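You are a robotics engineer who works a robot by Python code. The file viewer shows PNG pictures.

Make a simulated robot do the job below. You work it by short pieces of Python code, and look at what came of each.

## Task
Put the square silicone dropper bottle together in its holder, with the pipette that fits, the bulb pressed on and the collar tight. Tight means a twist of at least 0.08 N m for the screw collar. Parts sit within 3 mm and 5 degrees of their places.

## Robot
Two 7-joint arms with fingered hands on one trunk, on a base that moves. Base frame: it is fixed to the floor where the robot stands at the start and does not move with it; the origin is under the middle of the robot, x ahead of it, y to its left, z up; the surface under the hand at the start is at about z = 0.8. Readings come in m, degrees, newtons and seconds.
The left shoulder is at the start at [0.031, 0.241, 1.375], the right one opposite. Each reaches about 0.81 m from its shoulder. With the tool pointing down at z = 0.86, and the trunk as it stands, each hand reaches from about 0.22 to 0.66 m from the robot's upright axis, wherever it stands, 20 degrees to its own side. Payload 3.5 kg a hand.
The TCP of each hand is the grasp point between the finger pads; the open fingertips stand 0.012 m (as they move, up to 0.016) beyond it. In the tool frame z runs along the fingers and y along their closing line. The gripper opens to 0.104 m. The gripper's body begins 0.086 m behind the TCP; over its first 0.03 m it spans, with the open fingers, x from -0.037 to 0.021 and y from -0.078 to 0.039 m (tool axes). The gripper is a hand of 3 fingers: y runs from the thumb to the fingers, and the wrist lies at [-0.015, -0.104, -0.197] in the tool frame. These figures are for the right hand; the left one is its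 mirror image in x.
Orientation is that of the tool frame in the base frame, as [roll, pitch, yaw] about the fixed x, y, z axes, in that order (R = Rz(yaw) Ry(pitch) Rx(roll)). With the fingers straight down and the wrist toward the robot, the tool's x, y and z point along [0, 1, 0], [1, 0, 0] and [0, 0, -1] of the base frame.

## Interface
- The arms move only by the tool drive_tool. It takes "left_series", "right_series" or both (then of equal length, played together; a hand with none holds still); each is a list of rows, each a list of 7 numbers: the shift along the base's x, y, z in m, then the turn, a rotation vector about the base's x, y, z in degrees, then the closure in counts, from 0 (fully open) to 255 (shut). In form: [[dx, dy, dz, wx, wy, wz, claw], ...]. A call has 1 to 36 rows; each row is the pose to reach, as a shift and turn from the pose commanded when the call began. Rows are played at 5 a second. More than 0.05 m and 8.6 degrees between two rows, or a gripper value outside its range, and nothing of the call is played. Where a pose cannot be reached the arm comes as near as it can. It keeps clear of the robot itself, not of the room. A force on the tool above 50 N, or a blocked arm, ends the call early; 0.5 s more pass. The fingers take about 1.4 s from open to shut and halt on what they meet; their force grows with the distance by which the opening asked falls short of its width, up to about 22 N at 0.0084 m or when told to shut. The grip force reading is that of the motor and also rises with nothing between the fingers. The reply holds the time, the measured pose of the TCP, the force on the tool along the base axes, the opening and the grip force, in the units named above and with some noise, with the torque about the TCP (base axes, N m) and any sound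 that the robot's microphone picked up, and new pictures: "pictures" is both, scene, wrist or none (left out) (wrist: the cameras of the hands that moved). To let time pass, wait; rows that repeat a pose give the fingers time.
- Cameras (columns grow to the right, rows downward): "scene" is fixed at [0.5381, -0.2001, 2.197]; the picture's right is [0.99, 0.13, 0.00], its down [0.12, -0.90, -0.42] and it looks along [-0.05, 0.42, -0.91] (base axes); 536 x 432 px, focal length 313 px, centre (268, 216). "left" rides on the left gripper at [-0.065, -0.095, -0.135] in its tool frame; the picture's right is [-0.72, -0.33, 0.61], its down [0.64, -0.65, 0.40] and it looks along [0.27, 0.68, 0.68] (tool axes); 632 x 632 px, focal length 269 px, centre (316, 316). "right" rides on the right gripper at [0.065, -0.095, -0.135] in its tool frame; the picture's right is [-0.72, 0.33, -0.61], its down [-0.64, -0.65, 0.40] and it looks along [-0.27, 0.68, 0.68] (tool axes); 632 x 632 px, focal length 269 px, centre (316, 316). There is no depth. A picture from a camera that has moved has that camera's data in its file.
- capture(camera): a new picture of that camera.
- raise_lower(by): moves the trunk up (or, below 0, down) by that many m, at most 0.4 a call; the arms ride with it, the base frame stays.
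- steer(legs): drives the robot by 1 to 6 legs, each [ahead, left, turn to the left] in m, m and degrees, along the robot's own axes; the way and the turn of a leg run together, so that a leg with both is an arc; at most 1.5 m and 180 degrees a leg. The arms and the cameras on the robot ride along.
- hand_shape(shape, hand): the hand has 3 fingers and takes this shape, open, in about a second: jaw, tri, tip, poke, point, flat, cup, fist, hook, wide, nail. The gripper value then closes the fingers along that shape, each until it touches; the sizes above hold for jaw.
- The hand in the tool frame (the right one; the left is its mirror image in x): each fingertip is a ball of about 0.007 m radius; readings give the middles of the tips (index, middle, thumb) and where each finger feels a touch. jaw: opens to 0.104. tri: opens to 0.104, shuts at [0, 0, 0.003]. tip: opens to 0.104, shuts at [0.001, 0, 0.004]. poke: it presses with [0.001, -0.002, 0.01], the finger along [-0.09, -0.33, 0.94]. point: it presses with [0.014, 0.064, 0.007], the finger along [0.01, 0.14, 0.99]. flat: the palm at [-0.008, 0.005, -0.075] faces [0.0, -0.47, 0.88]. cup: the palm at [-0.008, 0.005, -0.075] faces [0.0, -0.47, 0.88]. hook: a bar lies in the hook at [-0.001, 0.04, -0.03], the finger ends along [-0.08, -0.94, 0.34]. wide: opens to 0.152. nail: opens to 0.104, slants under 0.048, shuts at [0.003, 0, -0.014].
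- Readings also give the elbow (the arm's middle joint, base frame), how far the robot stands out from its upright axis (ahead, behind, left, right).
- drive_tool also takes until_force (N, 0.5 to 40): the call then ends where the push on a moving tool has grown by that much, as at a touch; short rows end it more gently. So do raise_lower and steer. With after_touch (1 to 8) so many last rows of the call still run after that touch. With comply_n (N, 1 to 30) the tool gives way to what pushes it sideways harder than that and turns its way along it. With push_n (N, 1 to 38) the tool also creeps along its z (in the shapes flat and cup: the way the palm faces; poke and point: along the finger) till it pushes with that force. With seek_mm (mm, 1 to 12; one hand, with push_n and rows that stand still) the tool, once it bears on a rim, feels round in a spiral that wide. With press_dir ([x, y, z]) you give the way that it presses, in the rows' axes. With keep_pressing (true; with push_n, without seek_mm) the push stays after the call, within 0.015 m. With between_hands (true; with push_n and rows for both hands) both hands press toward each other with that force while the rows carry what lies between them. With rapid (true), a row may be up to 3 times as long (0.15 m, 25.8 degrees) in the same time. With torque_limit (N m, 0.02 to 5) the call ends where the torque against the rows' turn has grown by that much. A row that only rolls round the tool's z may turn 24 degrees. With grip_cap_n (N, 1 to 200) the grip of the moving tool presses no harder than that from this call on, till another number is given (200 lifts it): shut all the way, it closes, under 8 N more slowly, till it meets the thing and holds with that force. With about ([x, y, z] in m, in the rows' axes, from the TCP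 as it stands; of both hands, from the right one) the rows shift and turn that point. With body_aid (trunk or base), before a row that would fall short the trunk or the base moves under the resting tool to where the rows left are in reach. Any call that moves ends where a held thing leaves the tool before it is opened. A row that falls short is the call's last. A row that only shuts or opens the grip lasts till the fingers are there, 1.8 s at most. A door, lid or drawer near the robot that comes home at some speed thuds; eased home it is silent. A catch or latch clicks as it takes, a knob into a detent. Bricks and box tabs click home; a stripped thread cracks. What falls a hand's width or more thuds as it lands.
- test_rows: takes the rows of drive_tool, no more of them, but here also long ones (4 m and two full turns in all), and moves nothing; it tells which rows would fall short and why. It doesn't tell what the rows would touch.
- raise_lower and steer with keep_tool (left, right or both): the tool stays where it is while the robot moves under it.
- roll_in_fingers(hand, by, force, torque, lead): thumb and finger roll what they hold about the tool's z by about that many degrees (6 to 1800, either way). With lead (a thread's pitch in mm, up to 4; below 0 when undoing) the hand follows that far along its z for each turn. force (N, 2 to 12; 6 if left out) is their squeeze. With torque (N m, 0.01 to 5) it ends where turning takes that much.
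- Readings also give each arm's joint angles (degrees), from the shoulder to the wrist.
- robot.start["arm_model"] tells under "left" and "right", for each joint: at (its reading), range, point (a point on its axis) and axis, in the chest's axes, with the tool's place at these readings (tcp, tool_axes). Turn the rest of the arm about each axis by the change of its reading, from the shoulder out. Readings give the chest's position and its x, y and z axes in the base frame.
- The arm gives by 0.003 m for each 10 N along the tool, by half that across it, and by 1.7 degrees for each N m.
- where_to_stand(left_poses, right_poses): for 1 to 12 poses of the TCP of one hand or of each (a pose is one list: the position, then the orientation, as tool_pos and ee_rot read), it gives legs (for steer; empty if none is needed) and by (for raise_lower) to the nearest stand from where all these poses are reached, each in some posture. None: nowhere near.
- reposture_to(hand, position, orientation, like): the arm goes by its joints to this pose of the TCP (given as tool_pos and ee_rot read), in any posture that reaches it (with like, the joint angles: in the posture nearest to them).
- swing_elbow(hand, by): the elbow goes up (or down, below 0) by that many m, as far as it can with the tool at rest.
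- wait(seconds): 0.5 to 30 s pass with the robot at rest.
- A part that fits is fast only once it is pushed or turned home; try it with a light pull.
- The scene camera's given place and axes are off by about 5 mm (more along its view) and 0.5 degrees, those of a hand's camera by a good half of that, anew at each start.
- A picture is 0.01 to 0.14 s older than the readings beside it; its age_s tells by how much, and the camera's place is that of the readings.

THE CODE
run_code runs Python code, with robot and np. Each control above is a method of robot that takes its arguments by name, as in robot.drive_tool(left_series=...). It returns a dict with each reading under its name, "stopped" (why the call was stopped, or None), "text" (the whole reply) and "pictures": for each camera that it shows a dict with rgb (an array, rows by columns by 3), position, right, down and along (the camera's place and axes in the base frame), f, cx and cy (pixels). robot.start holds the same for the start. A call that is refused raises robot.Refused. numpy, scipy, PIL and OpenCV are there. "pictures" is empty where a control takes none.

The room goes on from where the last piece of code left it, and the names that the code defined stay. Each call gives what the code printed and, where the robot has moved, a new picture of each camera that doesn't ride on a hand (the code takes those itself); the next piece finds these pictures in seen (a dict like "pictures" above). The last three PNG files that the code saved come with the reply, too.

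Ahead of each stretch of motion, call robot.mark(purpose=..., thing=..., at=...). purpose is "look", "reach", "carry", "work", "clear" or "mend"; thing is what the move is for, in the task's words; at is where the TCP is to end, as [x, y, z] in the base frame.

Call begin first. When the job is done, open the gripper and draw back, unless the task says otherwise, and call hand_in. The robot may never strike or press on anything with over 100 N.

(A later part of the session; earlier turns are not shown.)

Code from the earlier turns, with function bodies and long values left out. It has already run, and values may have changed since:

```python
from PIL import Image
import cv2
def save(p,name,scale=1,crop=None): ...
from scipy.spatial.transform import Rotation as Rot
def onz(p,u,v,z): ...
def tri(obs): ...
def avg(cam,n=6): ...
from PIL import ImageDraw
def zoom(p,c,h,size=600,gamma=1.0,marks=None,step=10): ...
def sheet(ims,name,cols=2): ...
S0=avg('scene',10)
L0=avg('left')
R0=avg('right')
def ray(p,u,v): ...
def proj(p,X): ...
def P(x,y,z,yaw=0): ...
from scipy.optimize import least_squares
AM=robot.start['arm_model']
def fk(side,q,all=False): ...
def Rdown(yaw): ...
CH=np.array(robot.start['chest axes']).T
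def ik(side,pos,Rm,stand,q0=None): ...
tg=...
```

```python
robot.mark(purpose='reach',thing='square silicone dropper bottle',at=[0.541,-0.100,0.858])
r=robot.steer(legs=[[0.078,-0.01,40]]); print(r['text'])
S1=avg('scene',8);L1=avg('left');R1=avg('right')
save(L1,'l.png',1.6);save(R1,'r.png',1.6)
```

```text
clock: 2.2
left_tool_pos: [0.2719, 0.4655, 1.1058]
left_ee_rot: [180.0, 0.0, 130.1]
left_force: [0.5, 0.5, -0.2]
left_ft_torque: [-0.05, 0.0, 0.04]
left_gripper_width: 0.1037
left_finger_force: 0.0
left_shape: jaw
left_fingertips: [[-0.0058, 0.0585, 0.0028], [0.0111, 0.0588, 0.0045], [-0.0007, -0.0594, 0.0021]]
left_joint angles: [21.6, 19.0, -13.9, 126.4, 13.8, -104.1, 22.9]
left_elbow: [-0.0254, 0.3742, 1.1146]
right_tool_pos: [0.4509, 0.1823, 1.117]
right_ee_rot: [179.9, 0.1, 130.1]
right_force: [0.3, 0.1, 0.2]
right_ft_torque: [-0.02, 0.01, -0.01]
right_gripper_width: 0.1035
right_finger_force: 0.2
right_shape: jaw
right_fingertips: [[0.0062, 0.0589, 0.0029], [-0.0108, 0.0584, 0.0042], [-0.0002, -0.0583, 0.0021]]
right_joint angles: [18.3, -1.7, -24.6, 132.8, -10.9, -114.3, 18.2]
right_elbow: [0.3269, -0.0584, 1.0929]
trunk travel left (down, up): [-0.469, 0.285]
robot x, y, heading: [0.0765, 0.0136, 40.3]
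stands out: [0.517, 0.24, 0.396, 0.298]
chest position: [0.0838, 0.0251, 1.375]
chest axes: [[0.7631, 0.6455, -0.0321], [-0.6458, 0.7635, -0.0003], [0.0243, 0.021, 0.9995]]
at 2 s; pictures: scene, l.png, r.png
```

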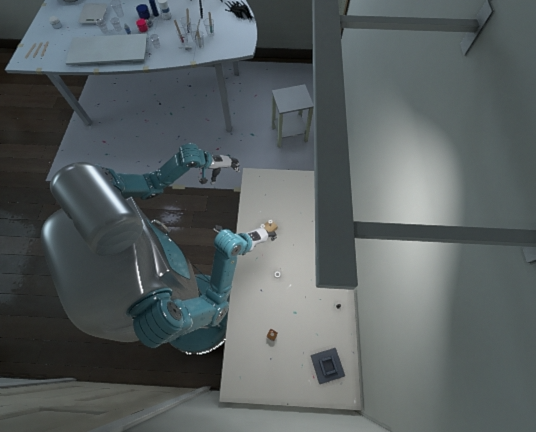

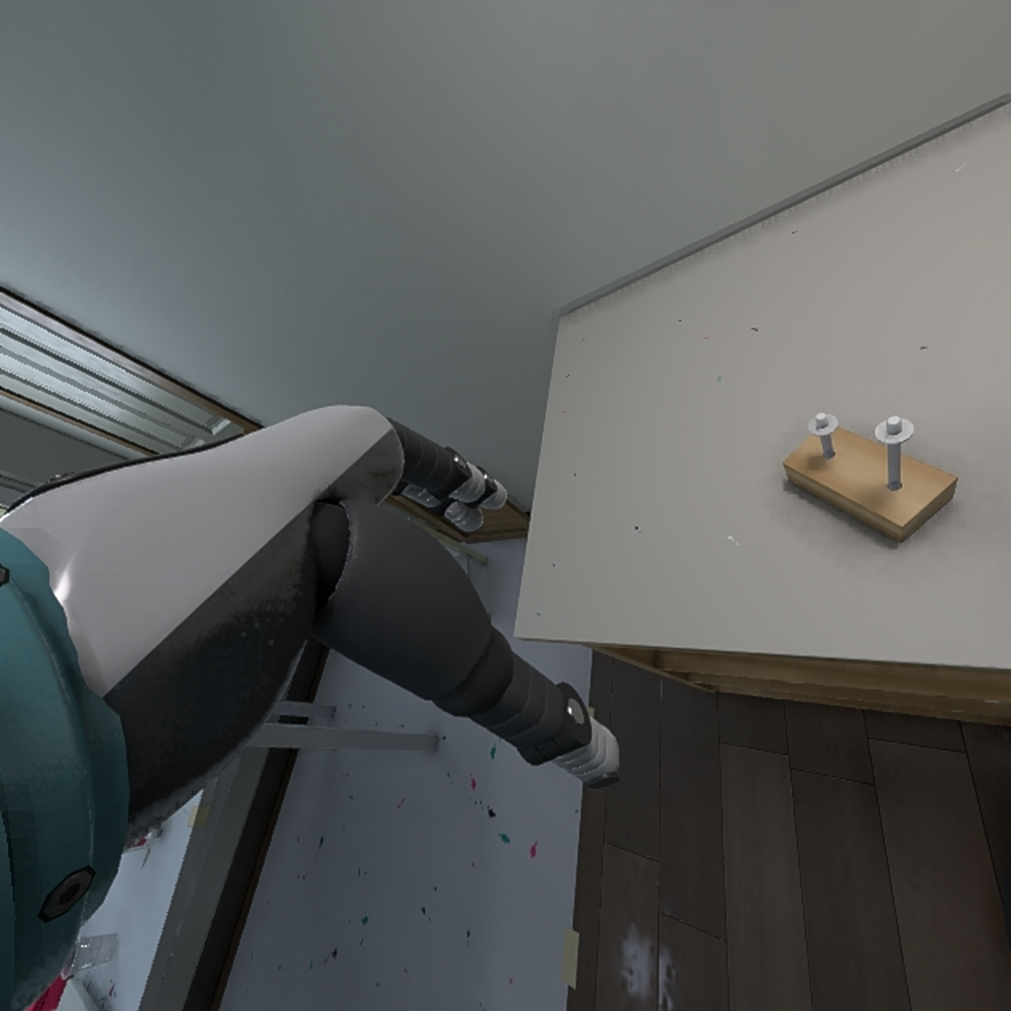

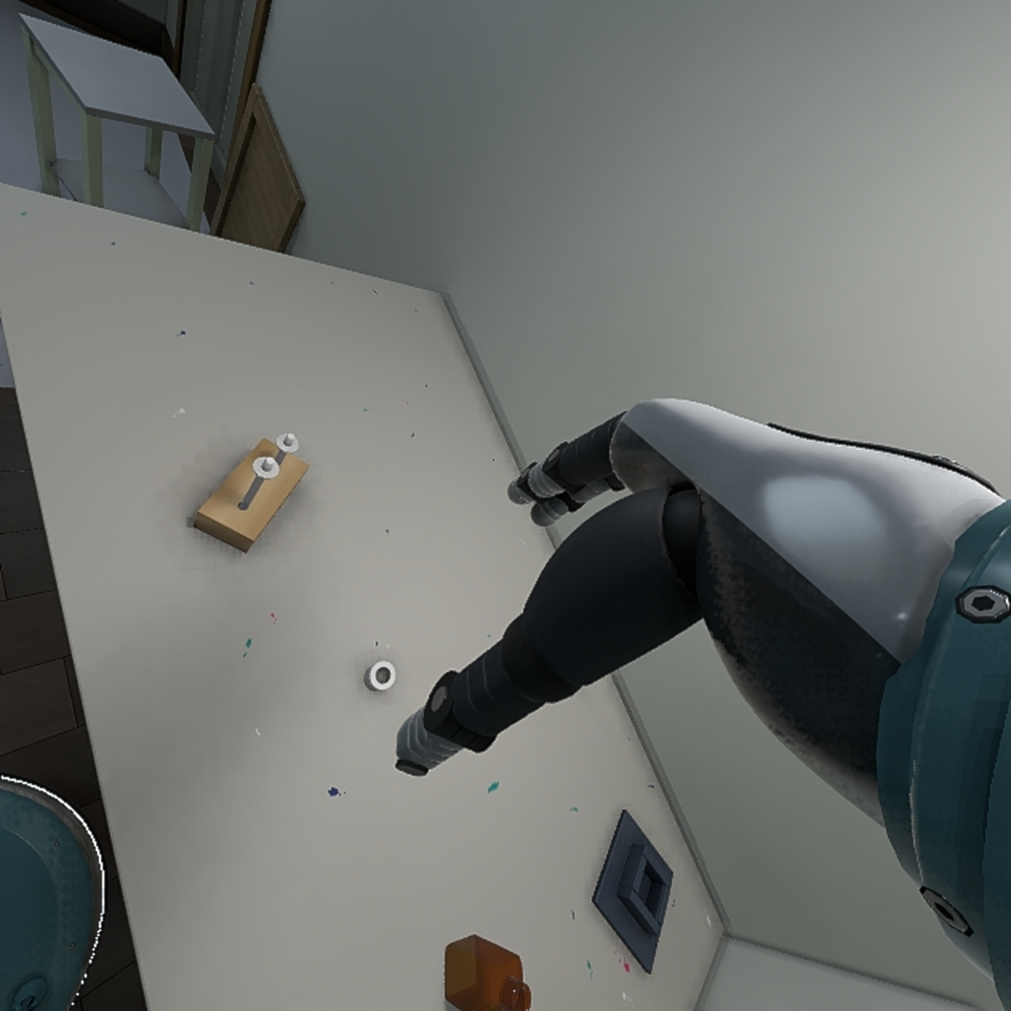

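```python
r=robot.raise_lower(by=-0.14); print(r['text'])
S2=avg('scene',8);L2=avg('left');R2=avg('right')
save(L2,'l.png',1.6);save(R2,'r.png',1.6)
sheet([zoom(L1,(540,295),60,900),zoom(R1,(160,305),45,900)],'a.png')
```

```text
clock: 4.4
left_tool_pos: [0.2718, 0.465, 0.9654]
left_ee_rot: [179.9, -0.1, 130.1]
left_force: [0.3, 0.5, -0.3]
left_ft_torque: [0.03, 0.01, 0.03]
left_gripper_width: 0.1037
left_finger_force: 0.0
left_shape: jaw
left_fingertips: [[-0.0058, 0.0585, 0.0028], [0.0111, 0.0588, 0.0045], [-0.0007, -0.0594, 0.0021]]
left_joint angles: [22.1, 18.9, -12.8, 132.2, 13.1, -106.6, 23.0]
left_elbow: [-0.0141, 0.3771, 0.9653]
right_tool_pos: [0.4495, 0.1816, 0.9777]
right_ee_rot: [179.8, 0.0, 130.1]
right_force: [-0.4, -0.3, -1.0]
right_ft_torque: [0.0, -0.04, 0.02]
right_gripper_width: 0.1035
right_finger_force: 0.1
right_shape: jaw
right_fingertips: [[0.0062, 0.0589, 0.0029], [-0.0108, 0.0584, 0.0042], [-0.0002, -0.0583, 0.0021]]
right_joint angles: [16.8, -7.0, -23.9, 138.1, -18.0, -115.0, 11.3]
right_elbow: [0.3025, -0.0374, 0.9445]
trunk travel left (down, up): [-0.329, 0.425]
robot x, y, heading: [0.0764, 0.0134, 40.3]
stands out: [0.516, 0.24, 0.396, 0.299]
chest position: [0.103, 0.0405, 1.237]
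chest axes: [[0.76, 0.6416, -0.1038], [-0.645, 0.7642, 0.0], [0.0793, 0.0669, 0.9946]]
at 4 s; pictures: scene, l.png, r.png, a.png
```

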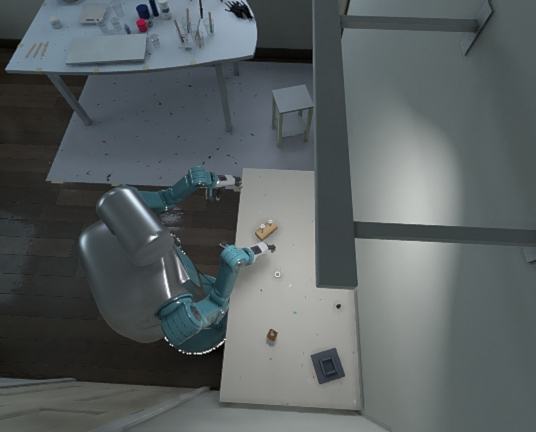

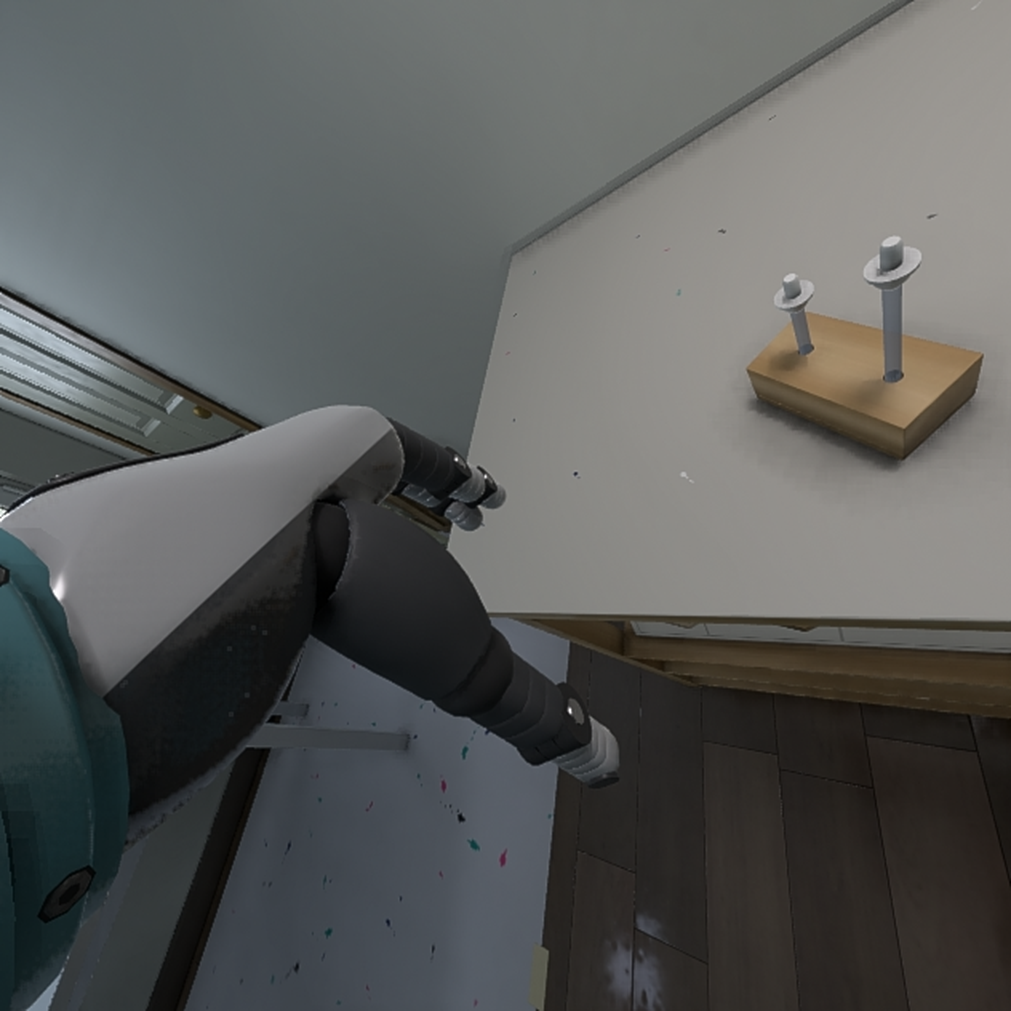

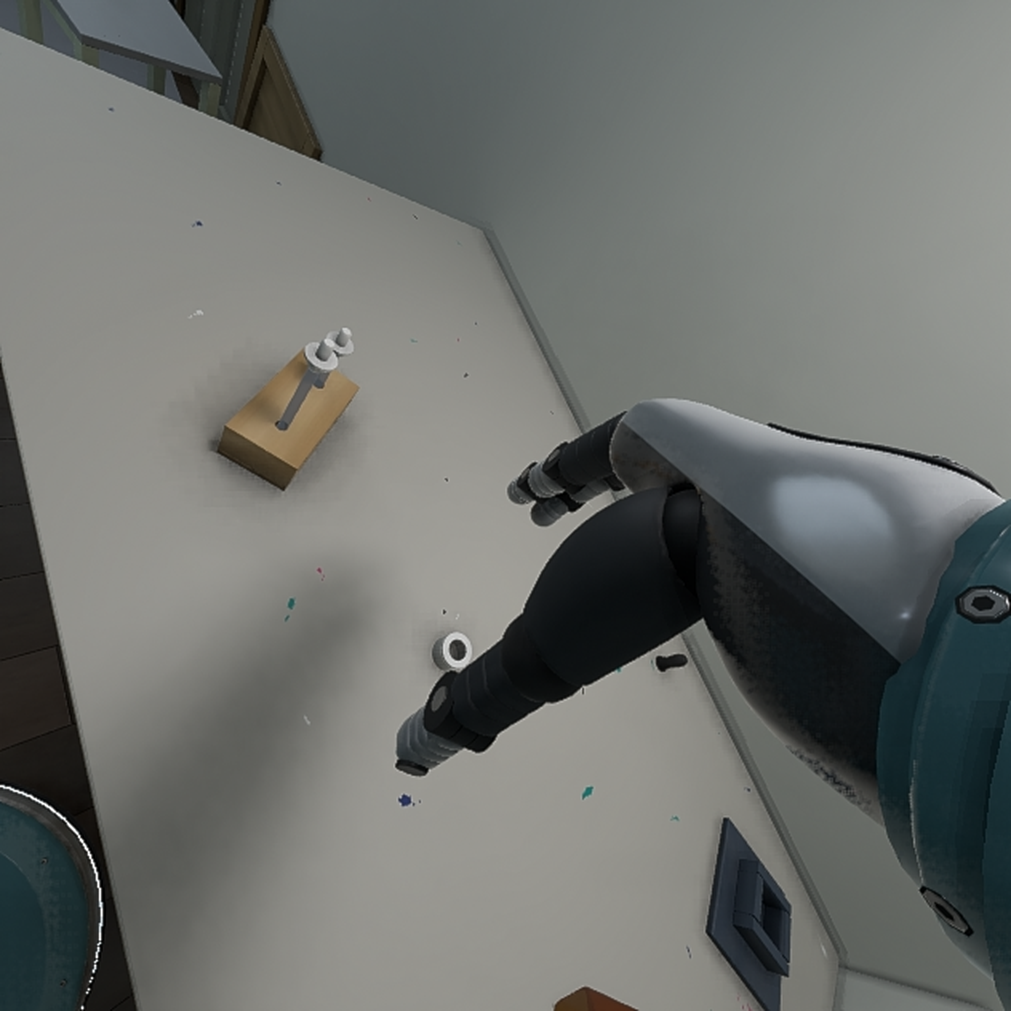

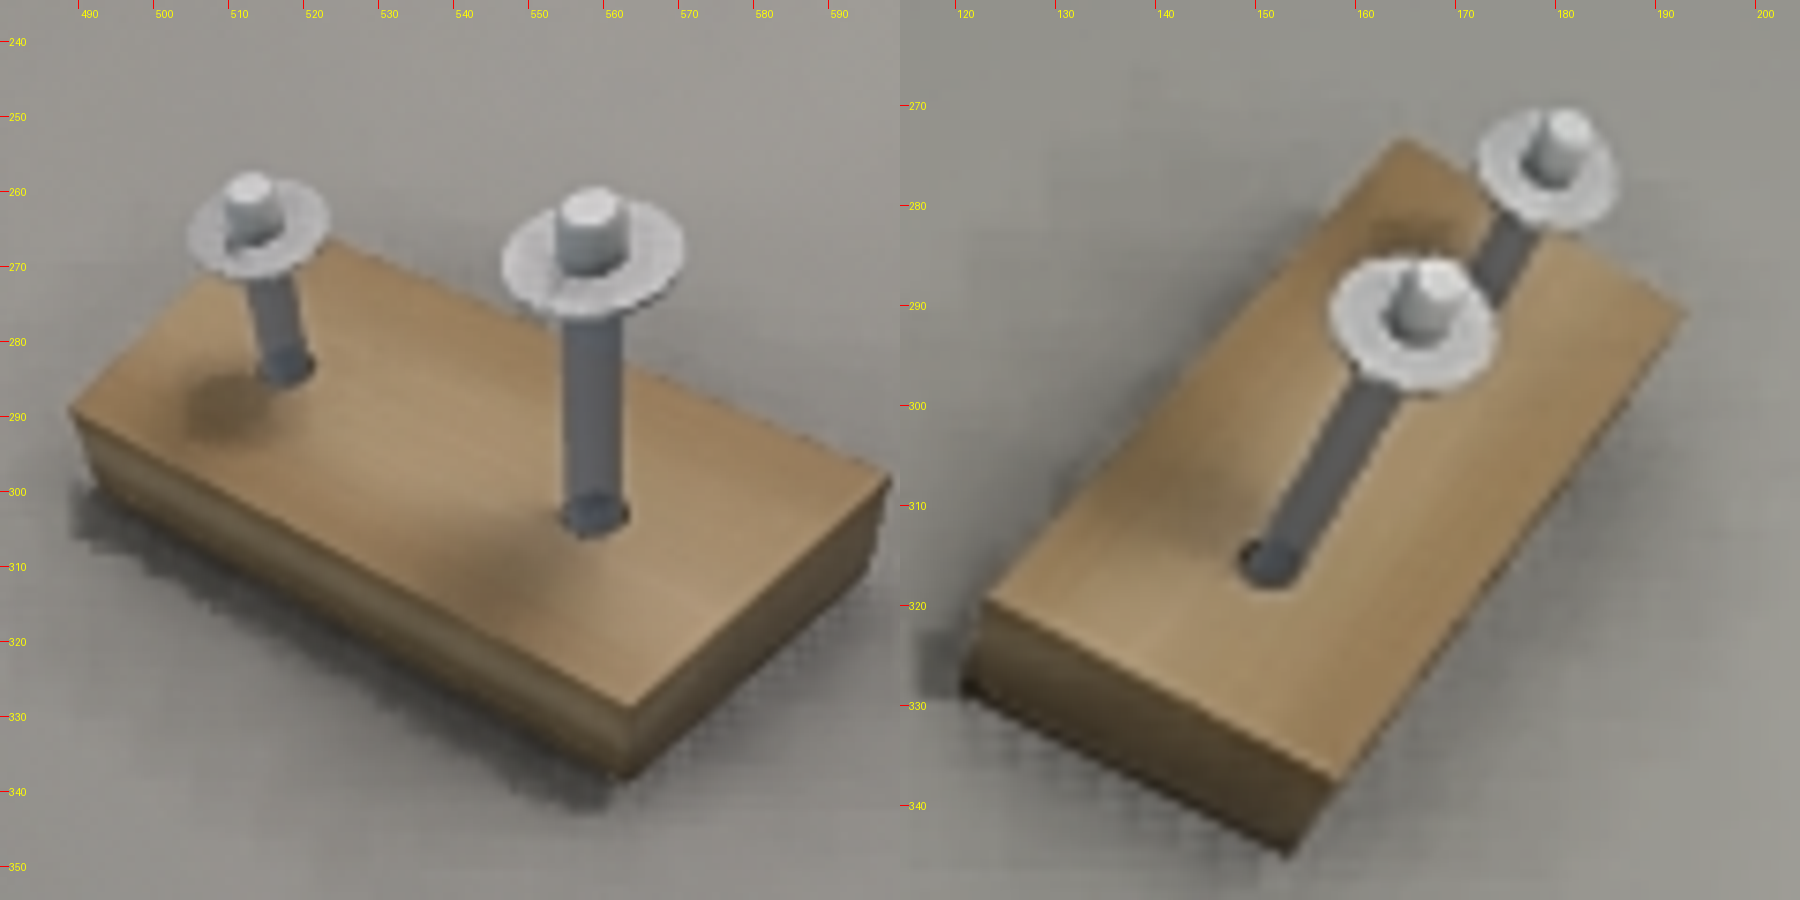

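```python
from scipy import ndimage as ndi
PICS={'S0':('scene',S0),'S2':('scene',S2),'L0':('left',L0),'L1':('left',L1),'L2':('left',L2),'R0':('right',R0),'R1':('right',R1),'R2':('right',R2)}
def spots(p,k=15,th=16):
    a=p['rgb']; bg=cv2.medianBlur(a,k).astype(float); d=a.astype(float)-bg
    m=np.linalg.norm(d,axis=2)
    lab,n=ndi.label(m>th,np.ones((3,3))); out=[]
    g=bg.mean(2); sat=bg.max(2)-bg.min(2)
    for i,sl in enumerate(ndi.find_objects(lab)):
        h=sl[0].stop-sl[0].start;w=sl[1].stop-sl[1].start
        if h>22 or w>22: continue
        y0,y1,x0,x1=sl[0].start-4,sl[0].stop+4,sl[1].start-4,sl[1].stop+4
        if y0<0 or x0<0 or y1>a.shape[0] or x1>a.shape[1]: continue
        gg=g[y0:y1,x0:x1]
        if gg.min()<85 or gg.max()-gg.min()>14 or sat[y0:y1,x0:x1].max()>18: continue
        mk=ndi.binary_dilation(lab[y0:y1,x0:x1]==i+1,np.ones((3,3)))
        dd=d[y0:y1,x0:x1]; mm=m[y0:y1,x0:x1]*mk
        if mm.max()<th*1.6: continue
        pk=np.unravel_index(mm.argmax(),mm.shape); dirn=dd[pk]/np.linalg.norm(dd[pk])
        wv=np.clip(dd@dirn-0.15*mm.max(),0,None)*mk
        cy,cx=ndi.center_of_mass(wv)
        out.append((x0+cx,y0+cy,mm.max(),int(mk.sum())))
    return out
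def ontable(X):
    c,s=np.cos(np.radians(4.7)),np.sin(np.radians(4.7)); d=X[:2]-[0.3752,-0.3649]
    a=c*d[0]+s*d[1]; b=-s*d[0]+c*d[1]
    return 0.01<a<0.52 and 0.01<b<1.05
DET={}
import matplotlib; matplotlib.use('Agg'); import matplotlib.pyplot as plt
plt.figure(figsize=(9,15))
for n,(c,p) in PICS.items():
    DET[n]=[s for s in spots(p) if ray(p,s[0],s[1])[1][2]<-0.2 and ontable(onz(p,s[0],s[1],0.8))]
    X=np.array([onz(p,s[0],s[1],0.8) for s in DET[n]]); plt.plot(X[:,0],X[:,1],'.',label=n); print(n,len(X))
plt.axis('equal');plt.legend();plt.grid();plt.tight_layout();plt.savefig('a.png',dpi=90)
sheet([zoom(L2,(540,215),80,900),zoom(R2,(182,250),58,900)],'b.png')
```

```text
Traceback (most recent call last):
  File "code8", line 29, in <module>
    import matplotlib; matplotlib.use('Agg'); import matplotlib.pyplot as plt
    ^^^^^^^^^^^^^^^^^
ModuleNotFoundError: No module named 'matplotlib'
at 4 s; pictures: none, as the robot has not moved
```

```python
im=Image.new('RGB',(900,1500),'white');d=ImageDraw.Draw(im)
cols=['black','gray','red','orange','magenta','blue','cyan','green']
for (n,(c,p)),col in zip(PICS.items(),cols):
    DET[n]=[s for s in spots(p) if ray(p,s[0],s[1])[1][2]<-0.2 and ontable(onz(p,s[0],s[1],0.8))]
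    X=np.array([onz(p,s[0],s[1],0.8) for s in DET[n]]); print(n,len(X),col)
    for x in X:
        u=(x[0]-.27)*1350;v=(0.73-x[1])*1350; d.ellipse([u-2,v-2,u+2,v+2],fill=col)
im.save('a.png')
sheet([zoom(L2,(540,215),80,900),zoom(R2,(182,250),58,900)],'b.png')
```

```text
S0 18 black
S2 15 gray
L0 35 red
L1 17 orange
L2 14 magenta
R0 24 blue
R1 33 cyan
R2 24 green
at 4 s; pictures: a.png, b.png
```

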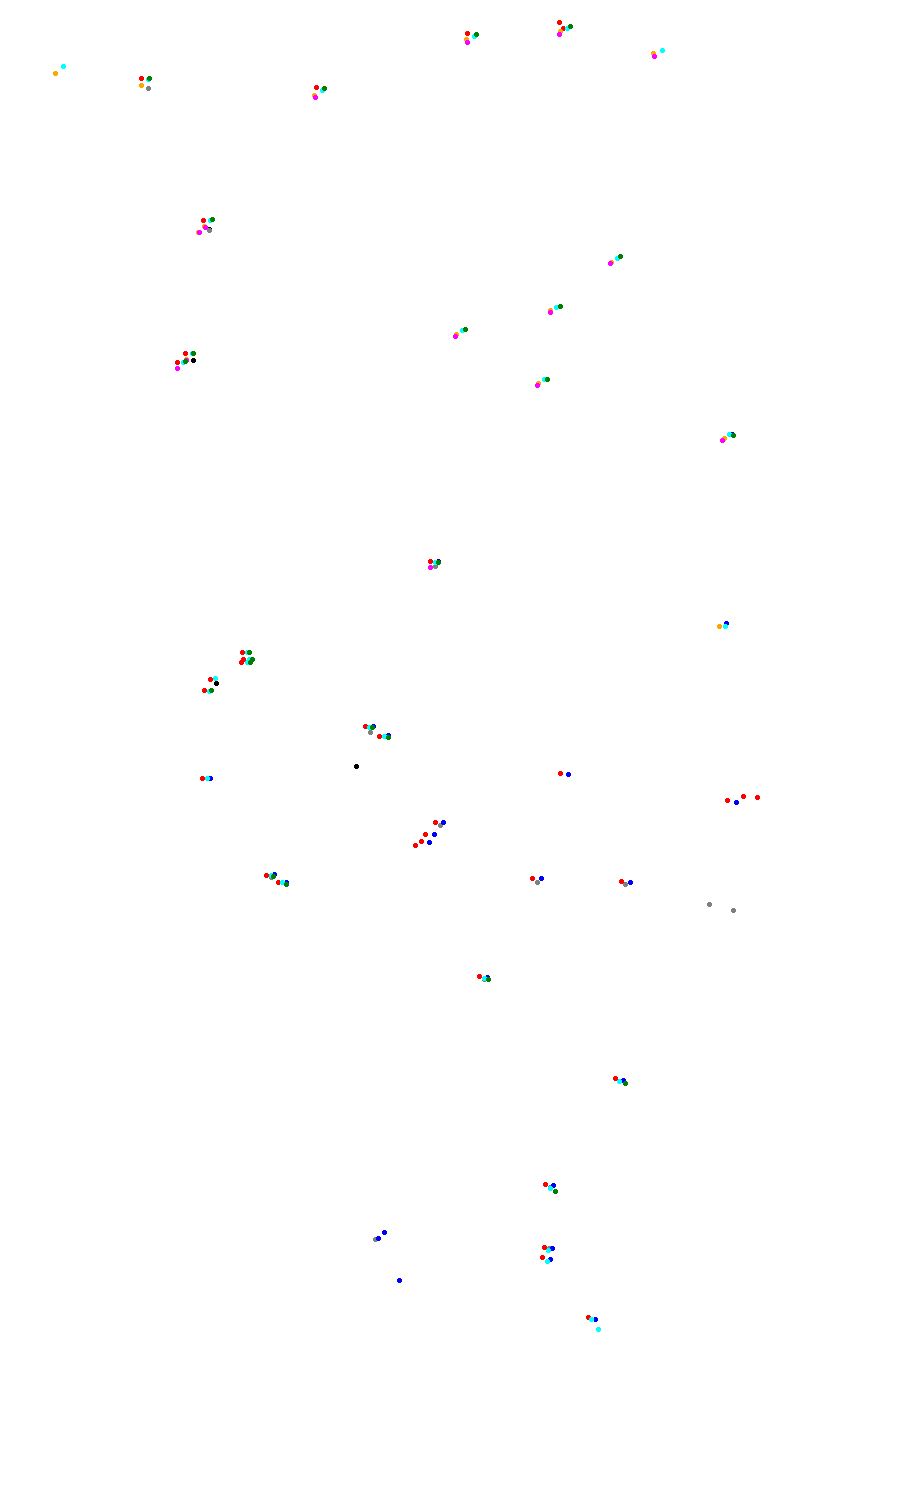

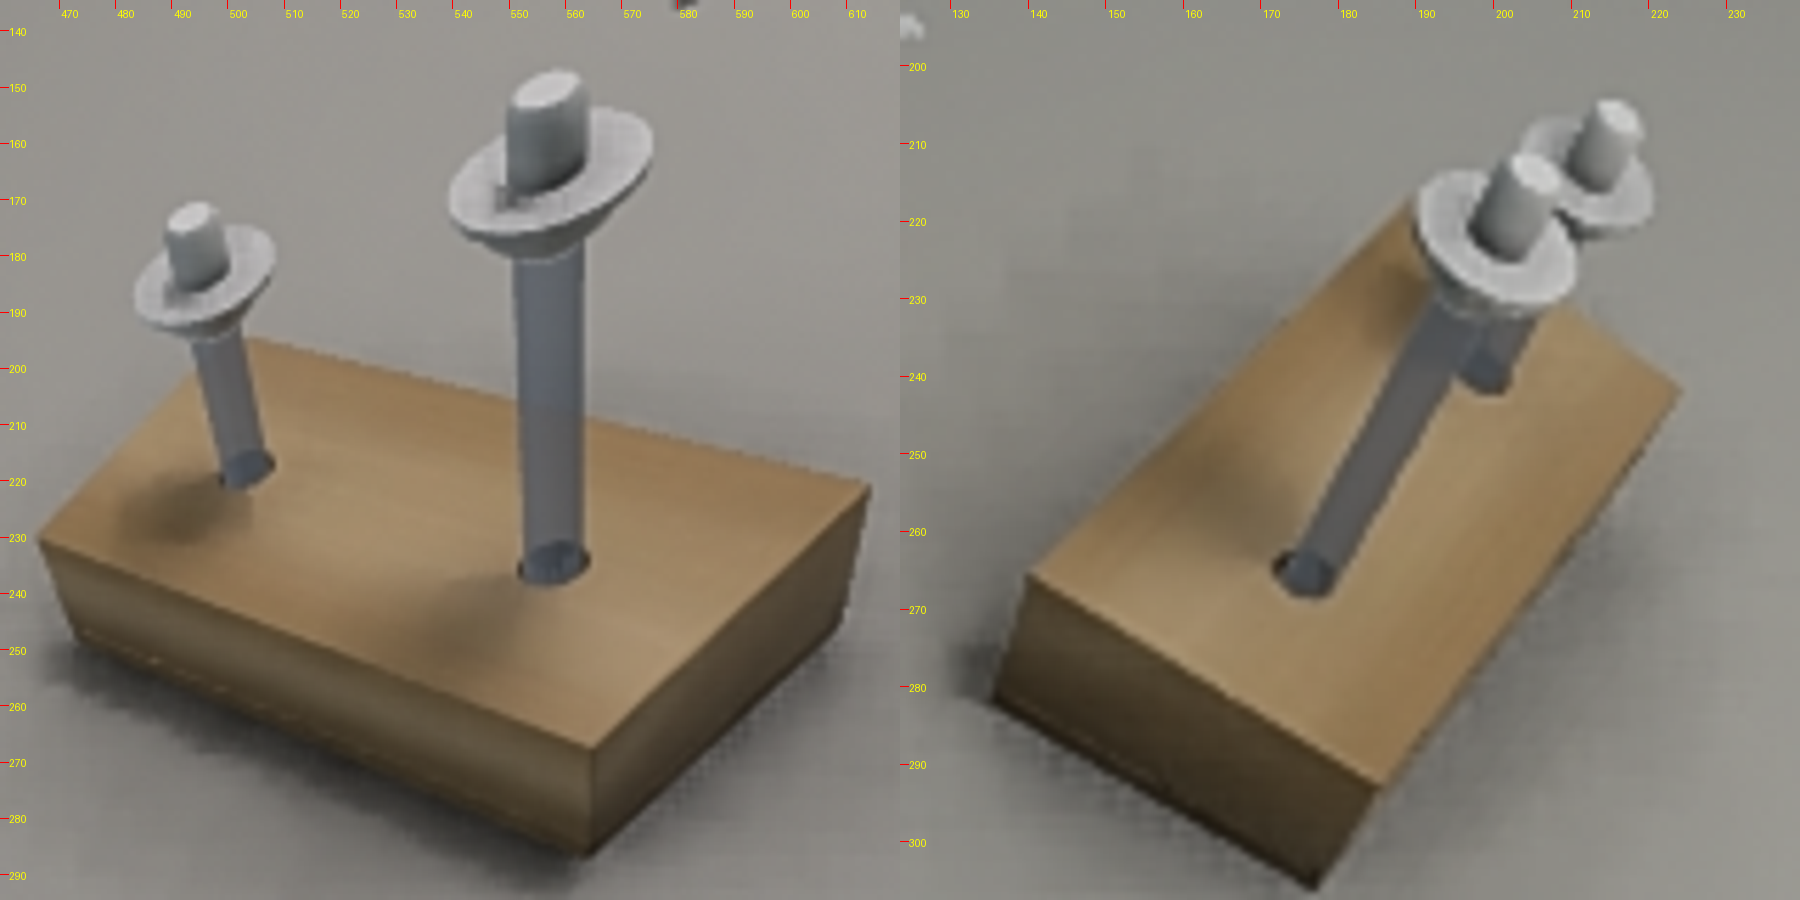

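```python
CAL={'scene':np.zeros(6),'left':np.zeros(6),'right':np.zeros(6)}; ZT=0.8; PERP={}
def corr(p,c,extra=None):
    if isinstance(c,str): c=CAL[c]
    if extra is not None: c=c+extra
    M=np.stack([p['right'],p['down'],p['along']],1)
    U,_,V=np.linalg.svd(M); M=U@V
    M2=M@Rot.from_rotvec(c[3:6]).as_matrix()
    q=dict(p); q['position']=np.array(p['position'])+M@c[:3]; q['right'],q['down'],q['along']=M2.T
    return q
def C(n): return corr(PICS[n][1],PICS[n][0],PERP.get(n))
def cluster(th):
    pts=[]
    for n in PICS:
        q=C(n)
        for s in DET[n]: pts.append((n,s,onz(q,s[0],s[1],ZT)[:2]))
    pts.sort(key=lambda t:-t[1][2]*np.sqrt(t[1][3]))
    cl=[]
    for n,s,X in pts:
        best=None
        for c in cl:
            dd=np.linalg.norm(c['X']-X)
            if dd<th and n not in c['o'] and (best is None or dd<best[0]): best=(dd,c)
        if best: c=best[1]; c['o'][n]=s; c['xs'].append(X); c['X']=np.mean(c['xs'],0)
        else: cl.append({'X':X,'o':{n:s},'xs':[X]})
    return [c for c in cl if len(c['o'])>=2]
EXTRA=[]  # manual 3D points: list of dict name->(u,v)
def BA(th,verbose=True):
    global ZT,LM
    cl=cluster(th); names=list(PICS); cams=['scene','left','right']
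    ex0=[tri([(C(n),*uv) for n,uv in e.items()])[0] for e in EXTRA]
    x0=np.r_[np.concatenate([CAL[c] for c in cams]),ZT,np.concatenate([PERP.get(n,np.zeros(6)) for n in names]),np.concatenate([c['X'] for c in cl]),np.ravel(ex0)]
    o1=19+6*len(names); o2=o1+2*len(cl)
    idx={n:[i for i,c in enumerate(cl) if n in c['o']] for n in names}
    uv={n:np.array([cl[i]['o'][n][:2] for i in idx[n]]).reshape(-1,2) for n in names}
    def res(x):
        X=np.c_[x[o1:o2].reshape(-1,2),np.full(len(cl),x[18])]; E=x[o2:].reshape(-1,3); out={}
        for j,n in enumerate(names):
            k=cams.index(PICS[n][0]); q=corr(PICS[n][1],x[6*k:6*k+6],x[19+6*j:25+6*j])
            rr=[(proj(q,X[idx[n]])-uv[n]).ravel()]
            for i,e in enumerate(EXTRA):
                if n in e: rr.append(proj(q,E[i])-e[n])
            out[n]=np.concatenate(rr)
        return out
    def f(x):
        r=np.concatenate(list(res(x).values()))/0.25
        r=np.sign(r)*np.sqrt(2*np.log1p(r*r/2))
        pr=[x[0:3]/0.006,x[3:6]/0.009,x[6:9]/0.0025,x[9:12]/0.005,x[12:15]/0.0025,x[15:18]/0.005,[(x[18]-0.8)/0.004]]
        pp=x[19:o1].reshape(-1,6)/np.array([.0003]*3+[.0006]*3)
        return np.r_[r,np.concatenate(pr),pp.ravel()]
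    s=least_squares(f,x0,x_scale=0.001,max_nfev=40); x=s.x
    for k,c in enumerate(cams): CAL[c]=x[6*k:6*k+6]
    ZT=x[18]
    for j,n in enumerate(names): PERP[n]=x[19+6*j:25+6*j]
    LM=x[o1:o2].reshape(-1,2)
    if verbose:
        sd=np.sqrt(np.diag(np.linalg.inv(s.jac.T@s.jac)))
        for k,c in enumerate(cams): print(c,(CAL[c][:3]*1000).round(2),np.degrees(CAL[c][3:]).round(2),'sd',(sd[6*k:6*k+3]*1000).round(2),np.degrees(sd[6*k+3:6*k+6]).round(2))
        print('ZT',ZT,sd[18],len(cl))
        for n,r_ in res(x).items(): print(n,len(r_)//2,np.median(abs(r_)).round(2) if len(r_) else None,(PERP[n][:3]*1000).round(2),np.degrees(PERP[n][3:]).round(3))
BA(0.007,False);BA(0.003,False);BA(0.002)
print('long top',tri([(C('L1'),558.3,262),(C('L2'),556.7,150.3),(C('R1'),168.3,287.3),(C('R2'),205.5,214)]))
print('long flange',tri([(C('L1'),558.7,268.7),(C('L2'),557.4,164.5),(C('R1'),165.8,291.8),(C('R2'),200.6,221.8)]))
print('long hole',tri([(C('L1'),558.8,303),(C('L2'),557.9,234.7),(C('R1'),151.4,315.7),(C('R2'),175.4,265.4)]))
print('short top',tri([(C('L1'),512.8,259.5),(C('L2'),493.8,173),(C('R1'),181.5,272.4),(C('R2'),216.3,207)]))
print('short flange',tri([(C('L1'),514,264.7),(C('L2'),496,183.3),(C('R1'),179.4,276.3),(C('R2'),212.3,213.7)]))
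print('short hole',tri([(C('L1'),517.6,283.4),(C('L2'),503.3,218),(C('R2'),198.5,239.5)]))
print('rack corner',tri([(C('L1'),563.5,328.5),(C('L2'),565,267.5),(C('R1'),123,319.5),(C('R2'),140,265.3)]))
print('neck top',tri([(C('S0'),271.7,333.8),(C('L0'),611.7,188),(C('R0'),245.8,328.3)]))
print('collar top',tri([(C('S0'),277,273.7),(C('L0'),441,351),(C('R0'),86.5,239)]))
```

```text
scene [-0.17  0.09 -3.16] [ 0.11 -0.05 -0.07] sd [5.22 4.4  2.9 ] [0.17 0.2  0.19]
left [-0.37 -2.48  2.04] [ 0.08 -0.02 -0.11] sd [1.33 1.12 1.28] [0.11 0.1  0.11]
right [-0.79  2.83 -0.46] [ 0.25  0.   -0.11] sd [1.22 1.14 1.27] [0.11 0.09 0.11]
ZT 0.8025128026990801 0.001802313215212136 43
S0 17 0.04 [-0.   -0.   -0.01] [ 0.    -0.001 -0.001]
S2 15 0.04 [-0.  0. -0.] [0.    0.    0.001]
L0 30 0.04 [0.09 0.03 0.02] [-0.002  0.013 -0.008]
L1 17 0.08 [0.19 0.03 0.11] [0.006 0.022 0.041]
L2 14 0.08 [-0.29 -0.1  -0.1 ] [-0.003 -0.036 -0.035]
R0 22 0.05 [ 0.05 -0.04 -0.06] [-0.014  0.009  0.021]
R1 32 0.06 [0.34 0.09 0.08] [ 0.009  0.02  -0.051]
R2 24 0.05 [-0.4  -0.01 -0.02] [ 0.008 -0.029  0.028]
long top (array([0.441 , 0.3424, 0.9257]), [array([-0.1,  0.2]), array([ 0.3, -0.1]), array([ 0.3, -0. ]), array([-0.2, -0.1])])
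long flange (array([0.4403, 0.3422, 0.9144]), [array([-0.1,  0. ]), array([ 0.2, -0.2]), array([ 0.1, -0.2]), array([-0.2,  0.2])])
long hole (array([0.4375, 0.3422, 0.8386]), [array([-0.2,  0.1]), array([ 0.3, -0.1]), array([-0.1,  0.1]), array([ 0.3, -0.1])])
short top (array([0.4716, 0.3812, 0.8978]), [array([0.1, 0.2]), array([-0.,  0.]), array([0.2, 0. ]), array([-0.1, -0.1])])
short flange (array([0.4714, 0.3812, 0.8864]), [array([-0.1,  0.2]), array([-0.2, -0.3]), array([-0. ,  0.1]), array([-0. ,  0.1])])
short hole (array([0.4717, 0.3813, 0.8382]), [array([0.1, 0.2]), array([-0.1, -0.1]), array([0.1, 0. ])])
rack corner (array([0.4035, 0.3403, 0.8382]), [array([0.1, 0.4]), array([ 0.3, -0.1]), array([ 0.2, -0.3]), array([0.2, 0.2])])
neck top (array([ 0.5409, -0.0998,  0.8866]), [array([ 0., -0.]), array([0.3, 0.4]), array([ 0.4, -0.2])])
collar top (array([0.5328, 0.1581, 0.8195]), [array([-0. ,  0.1]), array([-0.3,  0.1]), array([-0.2, -0.1])])
at 4 s; pictures: none, as the robot has not moved
```

```python
def Rz(a): return Rot.from_euler('z',a,degrees=True).as_matrix()
def sq(c,w,a,z,w2=None):
    w2=w if w2 is None else w2
    return (np.array([[1,1,0],[-1,1,0],[-1,-1,0],[1,-1,0]])*[w/2,w2/2,0])@Rz(a).T+[c[0],c[1],z]
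def circ(c,r,n=48):
    t=np.linspace(0,2*np.pi,n,endpoint=False); return np.array(c)+np.c_[r*np.cos(t),r*np.sin(t),0*t]
def over(p,c3,h,polys,size=600,gamma=1.0,step=10):
    c=proj(p,c3); im=zoom(p,c,h,size,gamma,step=step); d=ImageDraw.Draw(im); s=size/(2*h)
    x0=int(round(c[0]-h));y0=int(round(c[1]-h))
    for pl in polys:
        uv=(proj(p,np.atleast_2d(pl))-[x0,y0]+.5)*s
        if len(uv)==1: d.ellipse([uv[0,0]-2,uv[0,1]-2,uv[0,0]+2,uv[0,1]+2],fill=(255,0,0))
        else: d.line([tuple(a) for a in uv]+[tuple(uv[0])],fill=(0,255,0))
    return im
bc=[0.5409,-0.0998]
pl=[sq(bc,.036,-19,ZT),sq(bc,.036,-19,ZT+.07),circ(bc+[ZT+.084],.011)]
hc=[0.7765,-0.1822]
ph=[sq(hc,.108,23,ZT+.006),sq(hc,.039,23,ZT+.024),sq(hc,.059,23,ZT+.024)]
sheet([over(C(n),bc+[.84],h,pl,gamma=.7) for n,h in [('R0',28),('L0',45),('R1',40)]]+[over(C(n),hc+[.81],h,ph,gamma=.55) for n,h in [('R0',32),('L0',52),('R1',56)]],'a.png',3)
```

```text
at 4 s; pictures: a.png
```

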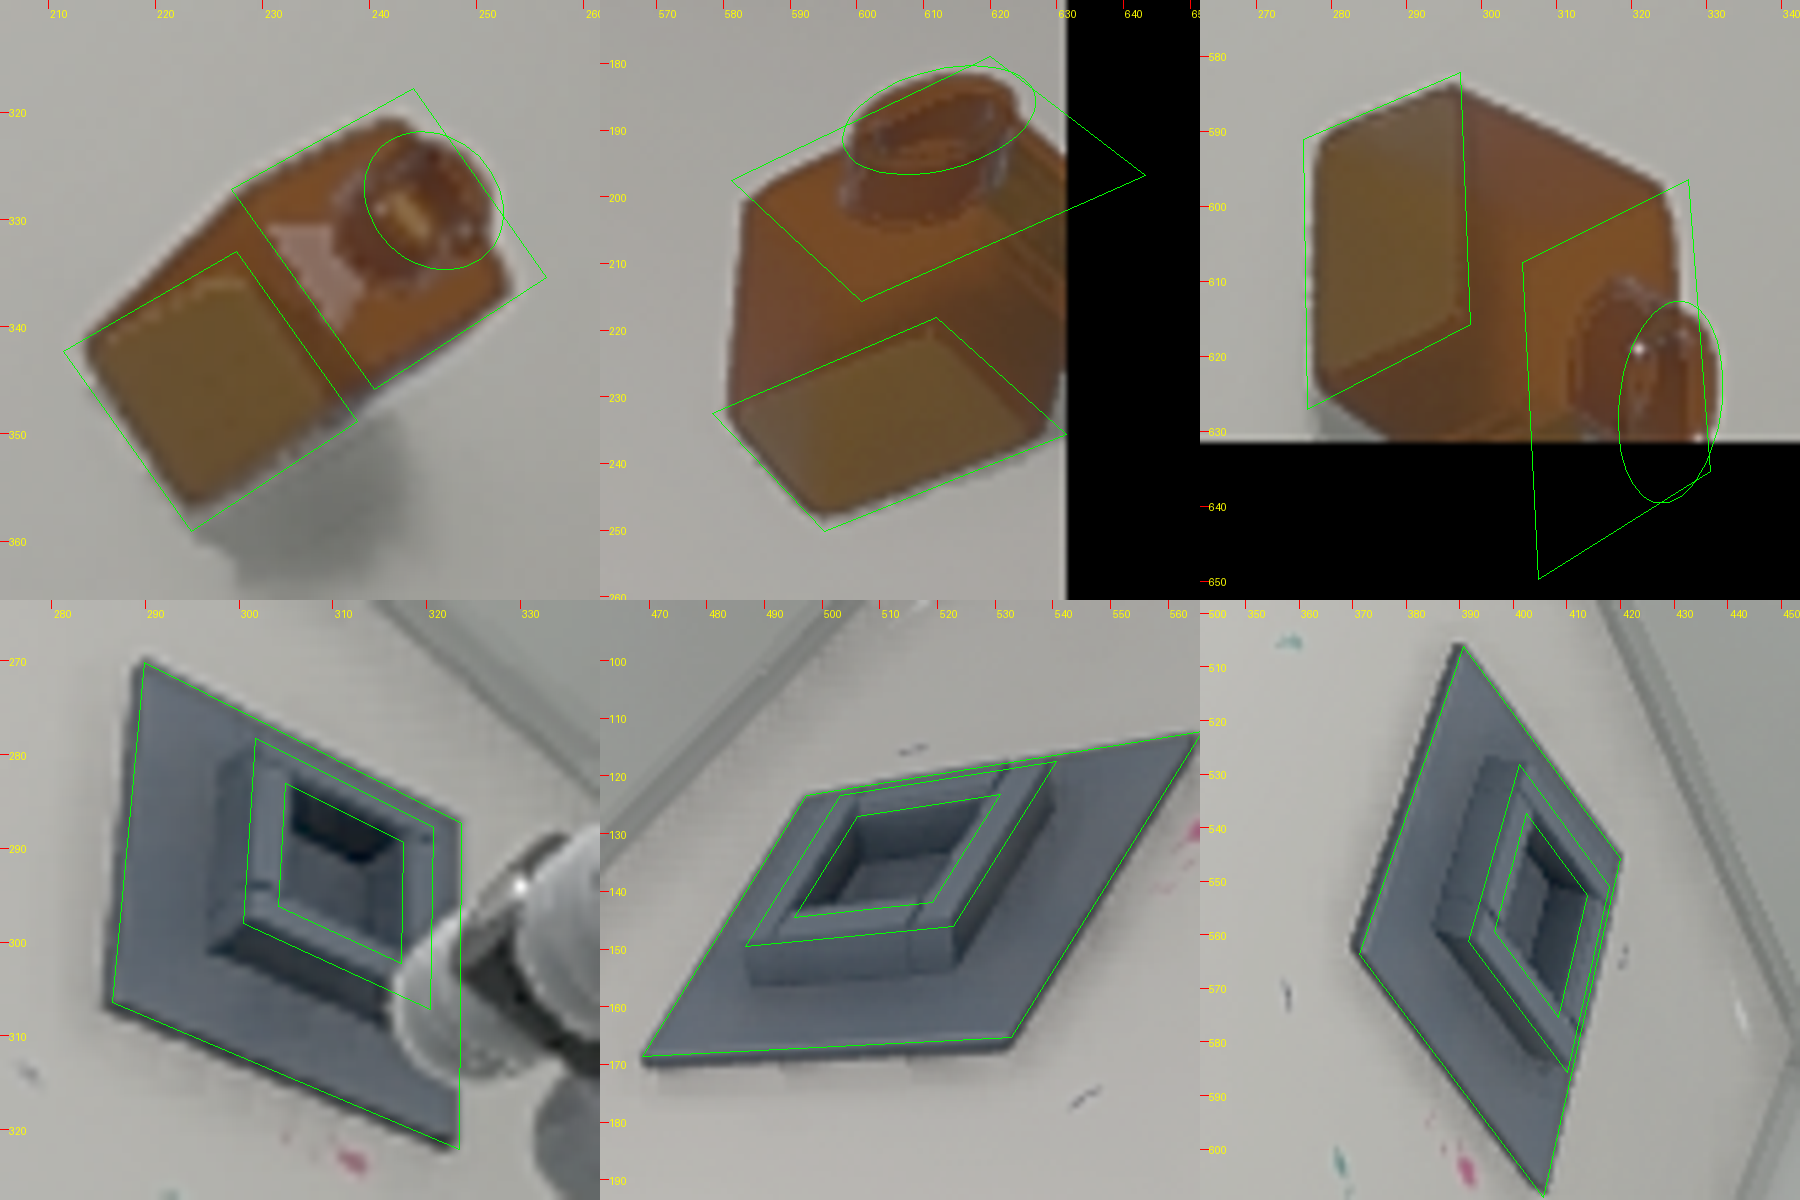

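```python
LAST=r
def pose(r=None,side='right'):
    r=r or LAST
    return np.array(r[side+'_tool_pos']),Rot.from_euler('xyz',r[side+'_ee_rot'],degrees=True).as_matrix()
CMD=list(pose()); CLAW=0
from scipy.interpolate import CubicSpline, PchipInterpolator
def path(way,R1=None,claw=None,vmax=0.042,wmax=7.5,nmin=3,rotfrac=(0,1),clawfrac=(0,1),ease=True):
    p0,R0_=CMD; pts=np.array([p0]+[np.array(w,float) for w in way])
    R1=R0_ if R1 is None else R1; claw=CLAW if claw is None else claw
    rv=np.degrees(Rot.from_matrix(R1@R0_.T).as_rotvec())
    d=np.r_[0,np.cumsum(np.linalg.norm(np.diff(pts,axis=0),axis=1)+1e-6)]; cs=PchipInterpolator(d/d[-1],pts)
    for n in range(nmin,37):
        t=np.arange(1,n+1)/n; s=(0.35*t+0.65*(3*t*t-2*t**3)) if ease else t
        fr=np.clip((s-rotfrac[0])/(rotfrac[1]-rotfrac[0]),0,1); fc=np.clip((s-clawfrac[0])/(clawfrac[1]-clawfrac[0]),0,1)
        rows=np.c_[cs(s)-p0,fr[:,None]*rv,CLAW+fc*(claw-CLAW)]
        df=np.diff(np.r_[np.zeros((1,7)),rows],axis=0)
        if np.linalg.norm(df[:,:3],axis=1).max()<=vmax and np.linalg.norm(df[:,3:6],axis=1).max()<=wmax: break
    return rows.tolist()
def brief(r):
    print('\n'.join(l for l in r['text'].split('\n') if not l.startswith(('left_','chest','stands','trunk','robot x'))))
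def go(rows,quiet=False,**kw):
    global LAST,CLAW
    r=robot.drive_tool(right_series=rows,**kw); LAST=r
    if r['stopped'] or any(k in kw for k in ('push_n','comply_n')): CMD[:]=pose(r)
    else:
        CMD[0]=CMD[0]+np.array(rows[-1][:3]); CMD[1]=Rot.from_rotvec(rows[-1][3:6],degrees=True).as_matrix()@CMD[1]
    CLAW=rows[-1][6]
    if not quiet: brief(r); print('stopped',r['stopped'],'| meas-cmd mm',((pose(r)[0]-CMD[0])*1000).round(1))
    return r
def ikc(pos,Rm,q0=None,side='right'):
    Rc=np.array(LAST['chest axes']).T; c=np.array(LAST['chest position'])
    p=Rc.T@(np.array(pos)-c); Rt=Rc.T@Rm
    rg=np.array(AM[side]['range']); mid=rg.mean(1); hw=(rg[:,1]-rg[:,0])/2
    def f(q):
        T,A=fk(side,q)
        return np.r_[(T-p)*1000,Rot.from_matrix(A@Rt.T).as_rotvec()*200,0.3*((q-mid)/hw)**3,0.003*(q[1]-20)]
    s=least_squares(f,AM[side]['at'] if q0 is None else q0,bounds=(rg[:,0],rg[:,1]),max_nfev=80)
    return s.x.round(0),round(np.linalg.norm(s.fun[:6]),2),(Rc@fk(side,s.x,True)[2][3]+c).round(2)
for yaw in (71,-19):
    print(yaw,ikc([.541,-.1,.93],Rdown(yaw)),ikc([.541,-.1,.855],Rdown(yaw)))
    rows=path([[.52,-.03,.955],[.541,-.1,.925],[.541,-.1,.855]],Rdown(yaw),rotfrac=(0,.75)); print(len(rows),robot.test_rows(right_series=rows)['text'])
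```

```text
71 (array([-22.,  28.,  45., 134.,  69., -91., -32.]), np.float64(0.0), array([ 0.3 , -0.32,  1.  ])) (array([-24.,  23.,  38., 126.,  62., -81., -43.]), np.float64(0.01), array([ 0.27, -0.31,  0.99]))
14 right hand would fall short: row 2, 3, 4, 5, 6, 7, 8, 9, 10, 11, 12, 13, 14 (row 2: the arm would meet the robot's body; short by 0.009 m and 1.0 degrees; another posture of the arm reaches the last pose; with body_aid the robot looks for a place from which the rows are in reach)
right fingertips at the last pose, as now bent (base frame): [[0.555, -0.043, 0.851], [0.571, -0.048, 0.85], [0.522, -0.156, 0.853]]
-19 (array([  -2.,    8.,   17.,  144.,  -18., -115.,   35.]), np.float64(26.6), array([ 0.29, -0.18,  0.94])) (array([-21.,  12.,  12., 141., -14., -94.,  53.]), np.float64(0.0), array([ 0.24, -0.25,  0.96]))
14 right hand would fall short: row 1, 2, 3, 4, 5, 6, 7, 8, 9, 10, 11, 12, 13, 14 (row 1: the arm would meet the robot's body; short by 0.009 m and 2.0 degrees; another posture of the arm reaches the last pose; with body_aid the robot looks for a place from which the rows are in reach)
right fingertips at the last pose, as now bent (base frame): [[0.598, -0.113, 0.851], [0.594, -0.129, 0.85], [0.486, -0.081, 0.853]]
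at 4 s; pictures: scene
```

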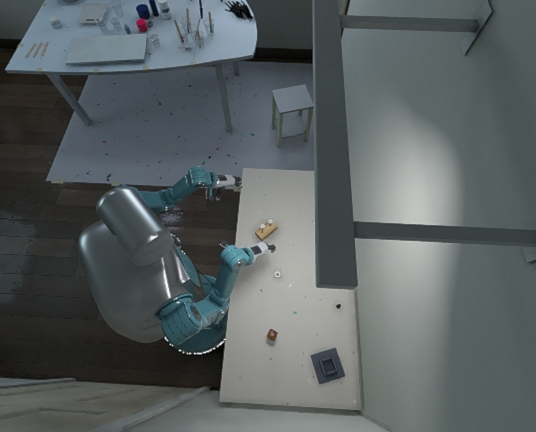

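```python
for yaw in (71,-19):
  for way in ([[.55,.17,.955],[.61,.03,.935],[.56,-.085,.92],[.541,-.1,.855]],[[.55,.2,.95],[.66,.05,.93],[.57,-.09,.92],[.541,-.1,.855]]):
    for rf in ((0,.8),(.3,.85)):
        rows=path(way,Rdown(yaw),rotfrac=rf); t=robot.test_rows(right_series=rows)['text']; print(yaw,rf,len(rows),t.split('\n')[0])
```

```text
71 (0, 0.8) 17 every row is in reach
71 (0.3, 0.85) 17 every row is in reach
71 (0, 0.8) 21 every row is in reach
71 (0.3, 0.85) 21 every row is in reach
-19 (0, 0.8) 17 right hand would fall short: row 13, 14, 15 (row 13: joint 4 at its end (1 is at the shoulder); short by 0.01 m and 1.0 degrees; another posture of the arm reaches the last pose; with body_aid the robot looks for a place from which the rows are in reach)
-19 (0.3, 0.85) 19 right hand would fall short: row 14, 15, 16 (row 14: joint 4 at its end (1 is at the shoulder); short by 0.01 m and 2.0 degrees; another posture of the arm reaches the last pose; with body_aid the robot looks for a place from which the rows are in reach)
-19 (0, 0.8) 21 right hand would fall short: row 17, 18 (row 17: joint 4 at its end (1 is at the shoulder); short by 0.004 m and 0.0 degrees; another posture of the arm reaches the last pose; with body_aid the robot looks for a place from which the rows are in reach)
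-19 (0.3, 0.85) 21 right hand would fall short: row 17, 18 (row 17: joint 4 at its end (1 is at the shoulder); short by 0.004 m and 1.0 degrees; another posture of the arm reaches the last pose; with body_aid the robot looks for a place from which the rows are in reach)
at 4 s; pictures: scene
```

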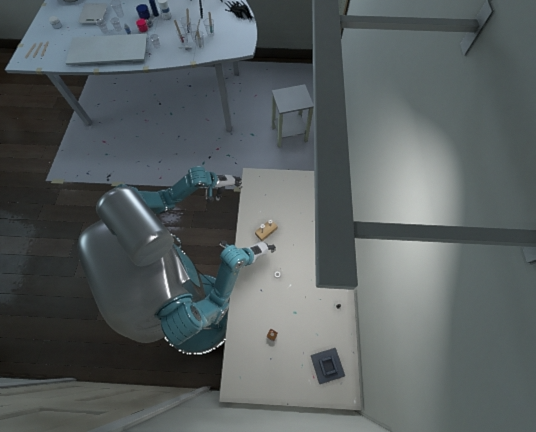

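```python
def shot(name,cam='right',n=6):
    p=avg(cam,n); PICS[name]=(cam,p); q=corr(p,cam)
    DET[name]=[s for s in spots(p) if ray(q,s[0],s[1])[1][2]<-0.2 and ontable(onz(q,s[0],s[1],ZT))]
    return p
rows=path([[.54,.165,.955],[.595,.05,.935],[.578,-.04,.925]],Rdown(64))
t=robot.test_rows(right_series=rows)['text']; print(t)
if 'every row' in t:
    r=go(rows); p=shot('R3'); save(p,'r.png',1.6); print(ikc(CMD[0],CMD[1]))
```

```text
every row is in reach
right fingertips at the last pose, as now bent (base frame): [[0.598, 0.015, 0.921], [0.614, 0.008, 0.92], [0.553, -0.093, 0.923]]
clock: 7.3
right_tool_pos: [0.5787, -0.0417, 0.9249]
right_ee_rot: [-179.9, 0.1, 154.0]
right_force: [0.9, -0.9, 0.4]
right_ft_torque: [-0.02, 0.03, 0.02]
right_gripper_width: 0.1035
right_finger_force: 0.1
right_shape: jaw
right_fingertips: [[0.0062, 0.0589, 0.0029], [-0.0108, 0.0584, 0.0042], [-0.0002, -0.0583, 0.0021]]
right_joint angles: [-10.3, 32.1, 30.0, 130.9, 56.7, -87.8, -18.3]
right_elbow: [0.3499, -0.2919, 0.9891]
right joints allow a turn about the tool's z of: [100.0, -200.0]
stopped None | meas-cmd mm [ 0.7 -1.7 -0.1]
(array([ -8.,  30.,  30., 131.,  56., -91., -20.]), np.float64(0.0), array([ 0.35, -0.28,  0.98]))
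at 7 s; pictures: scene, r.png
```

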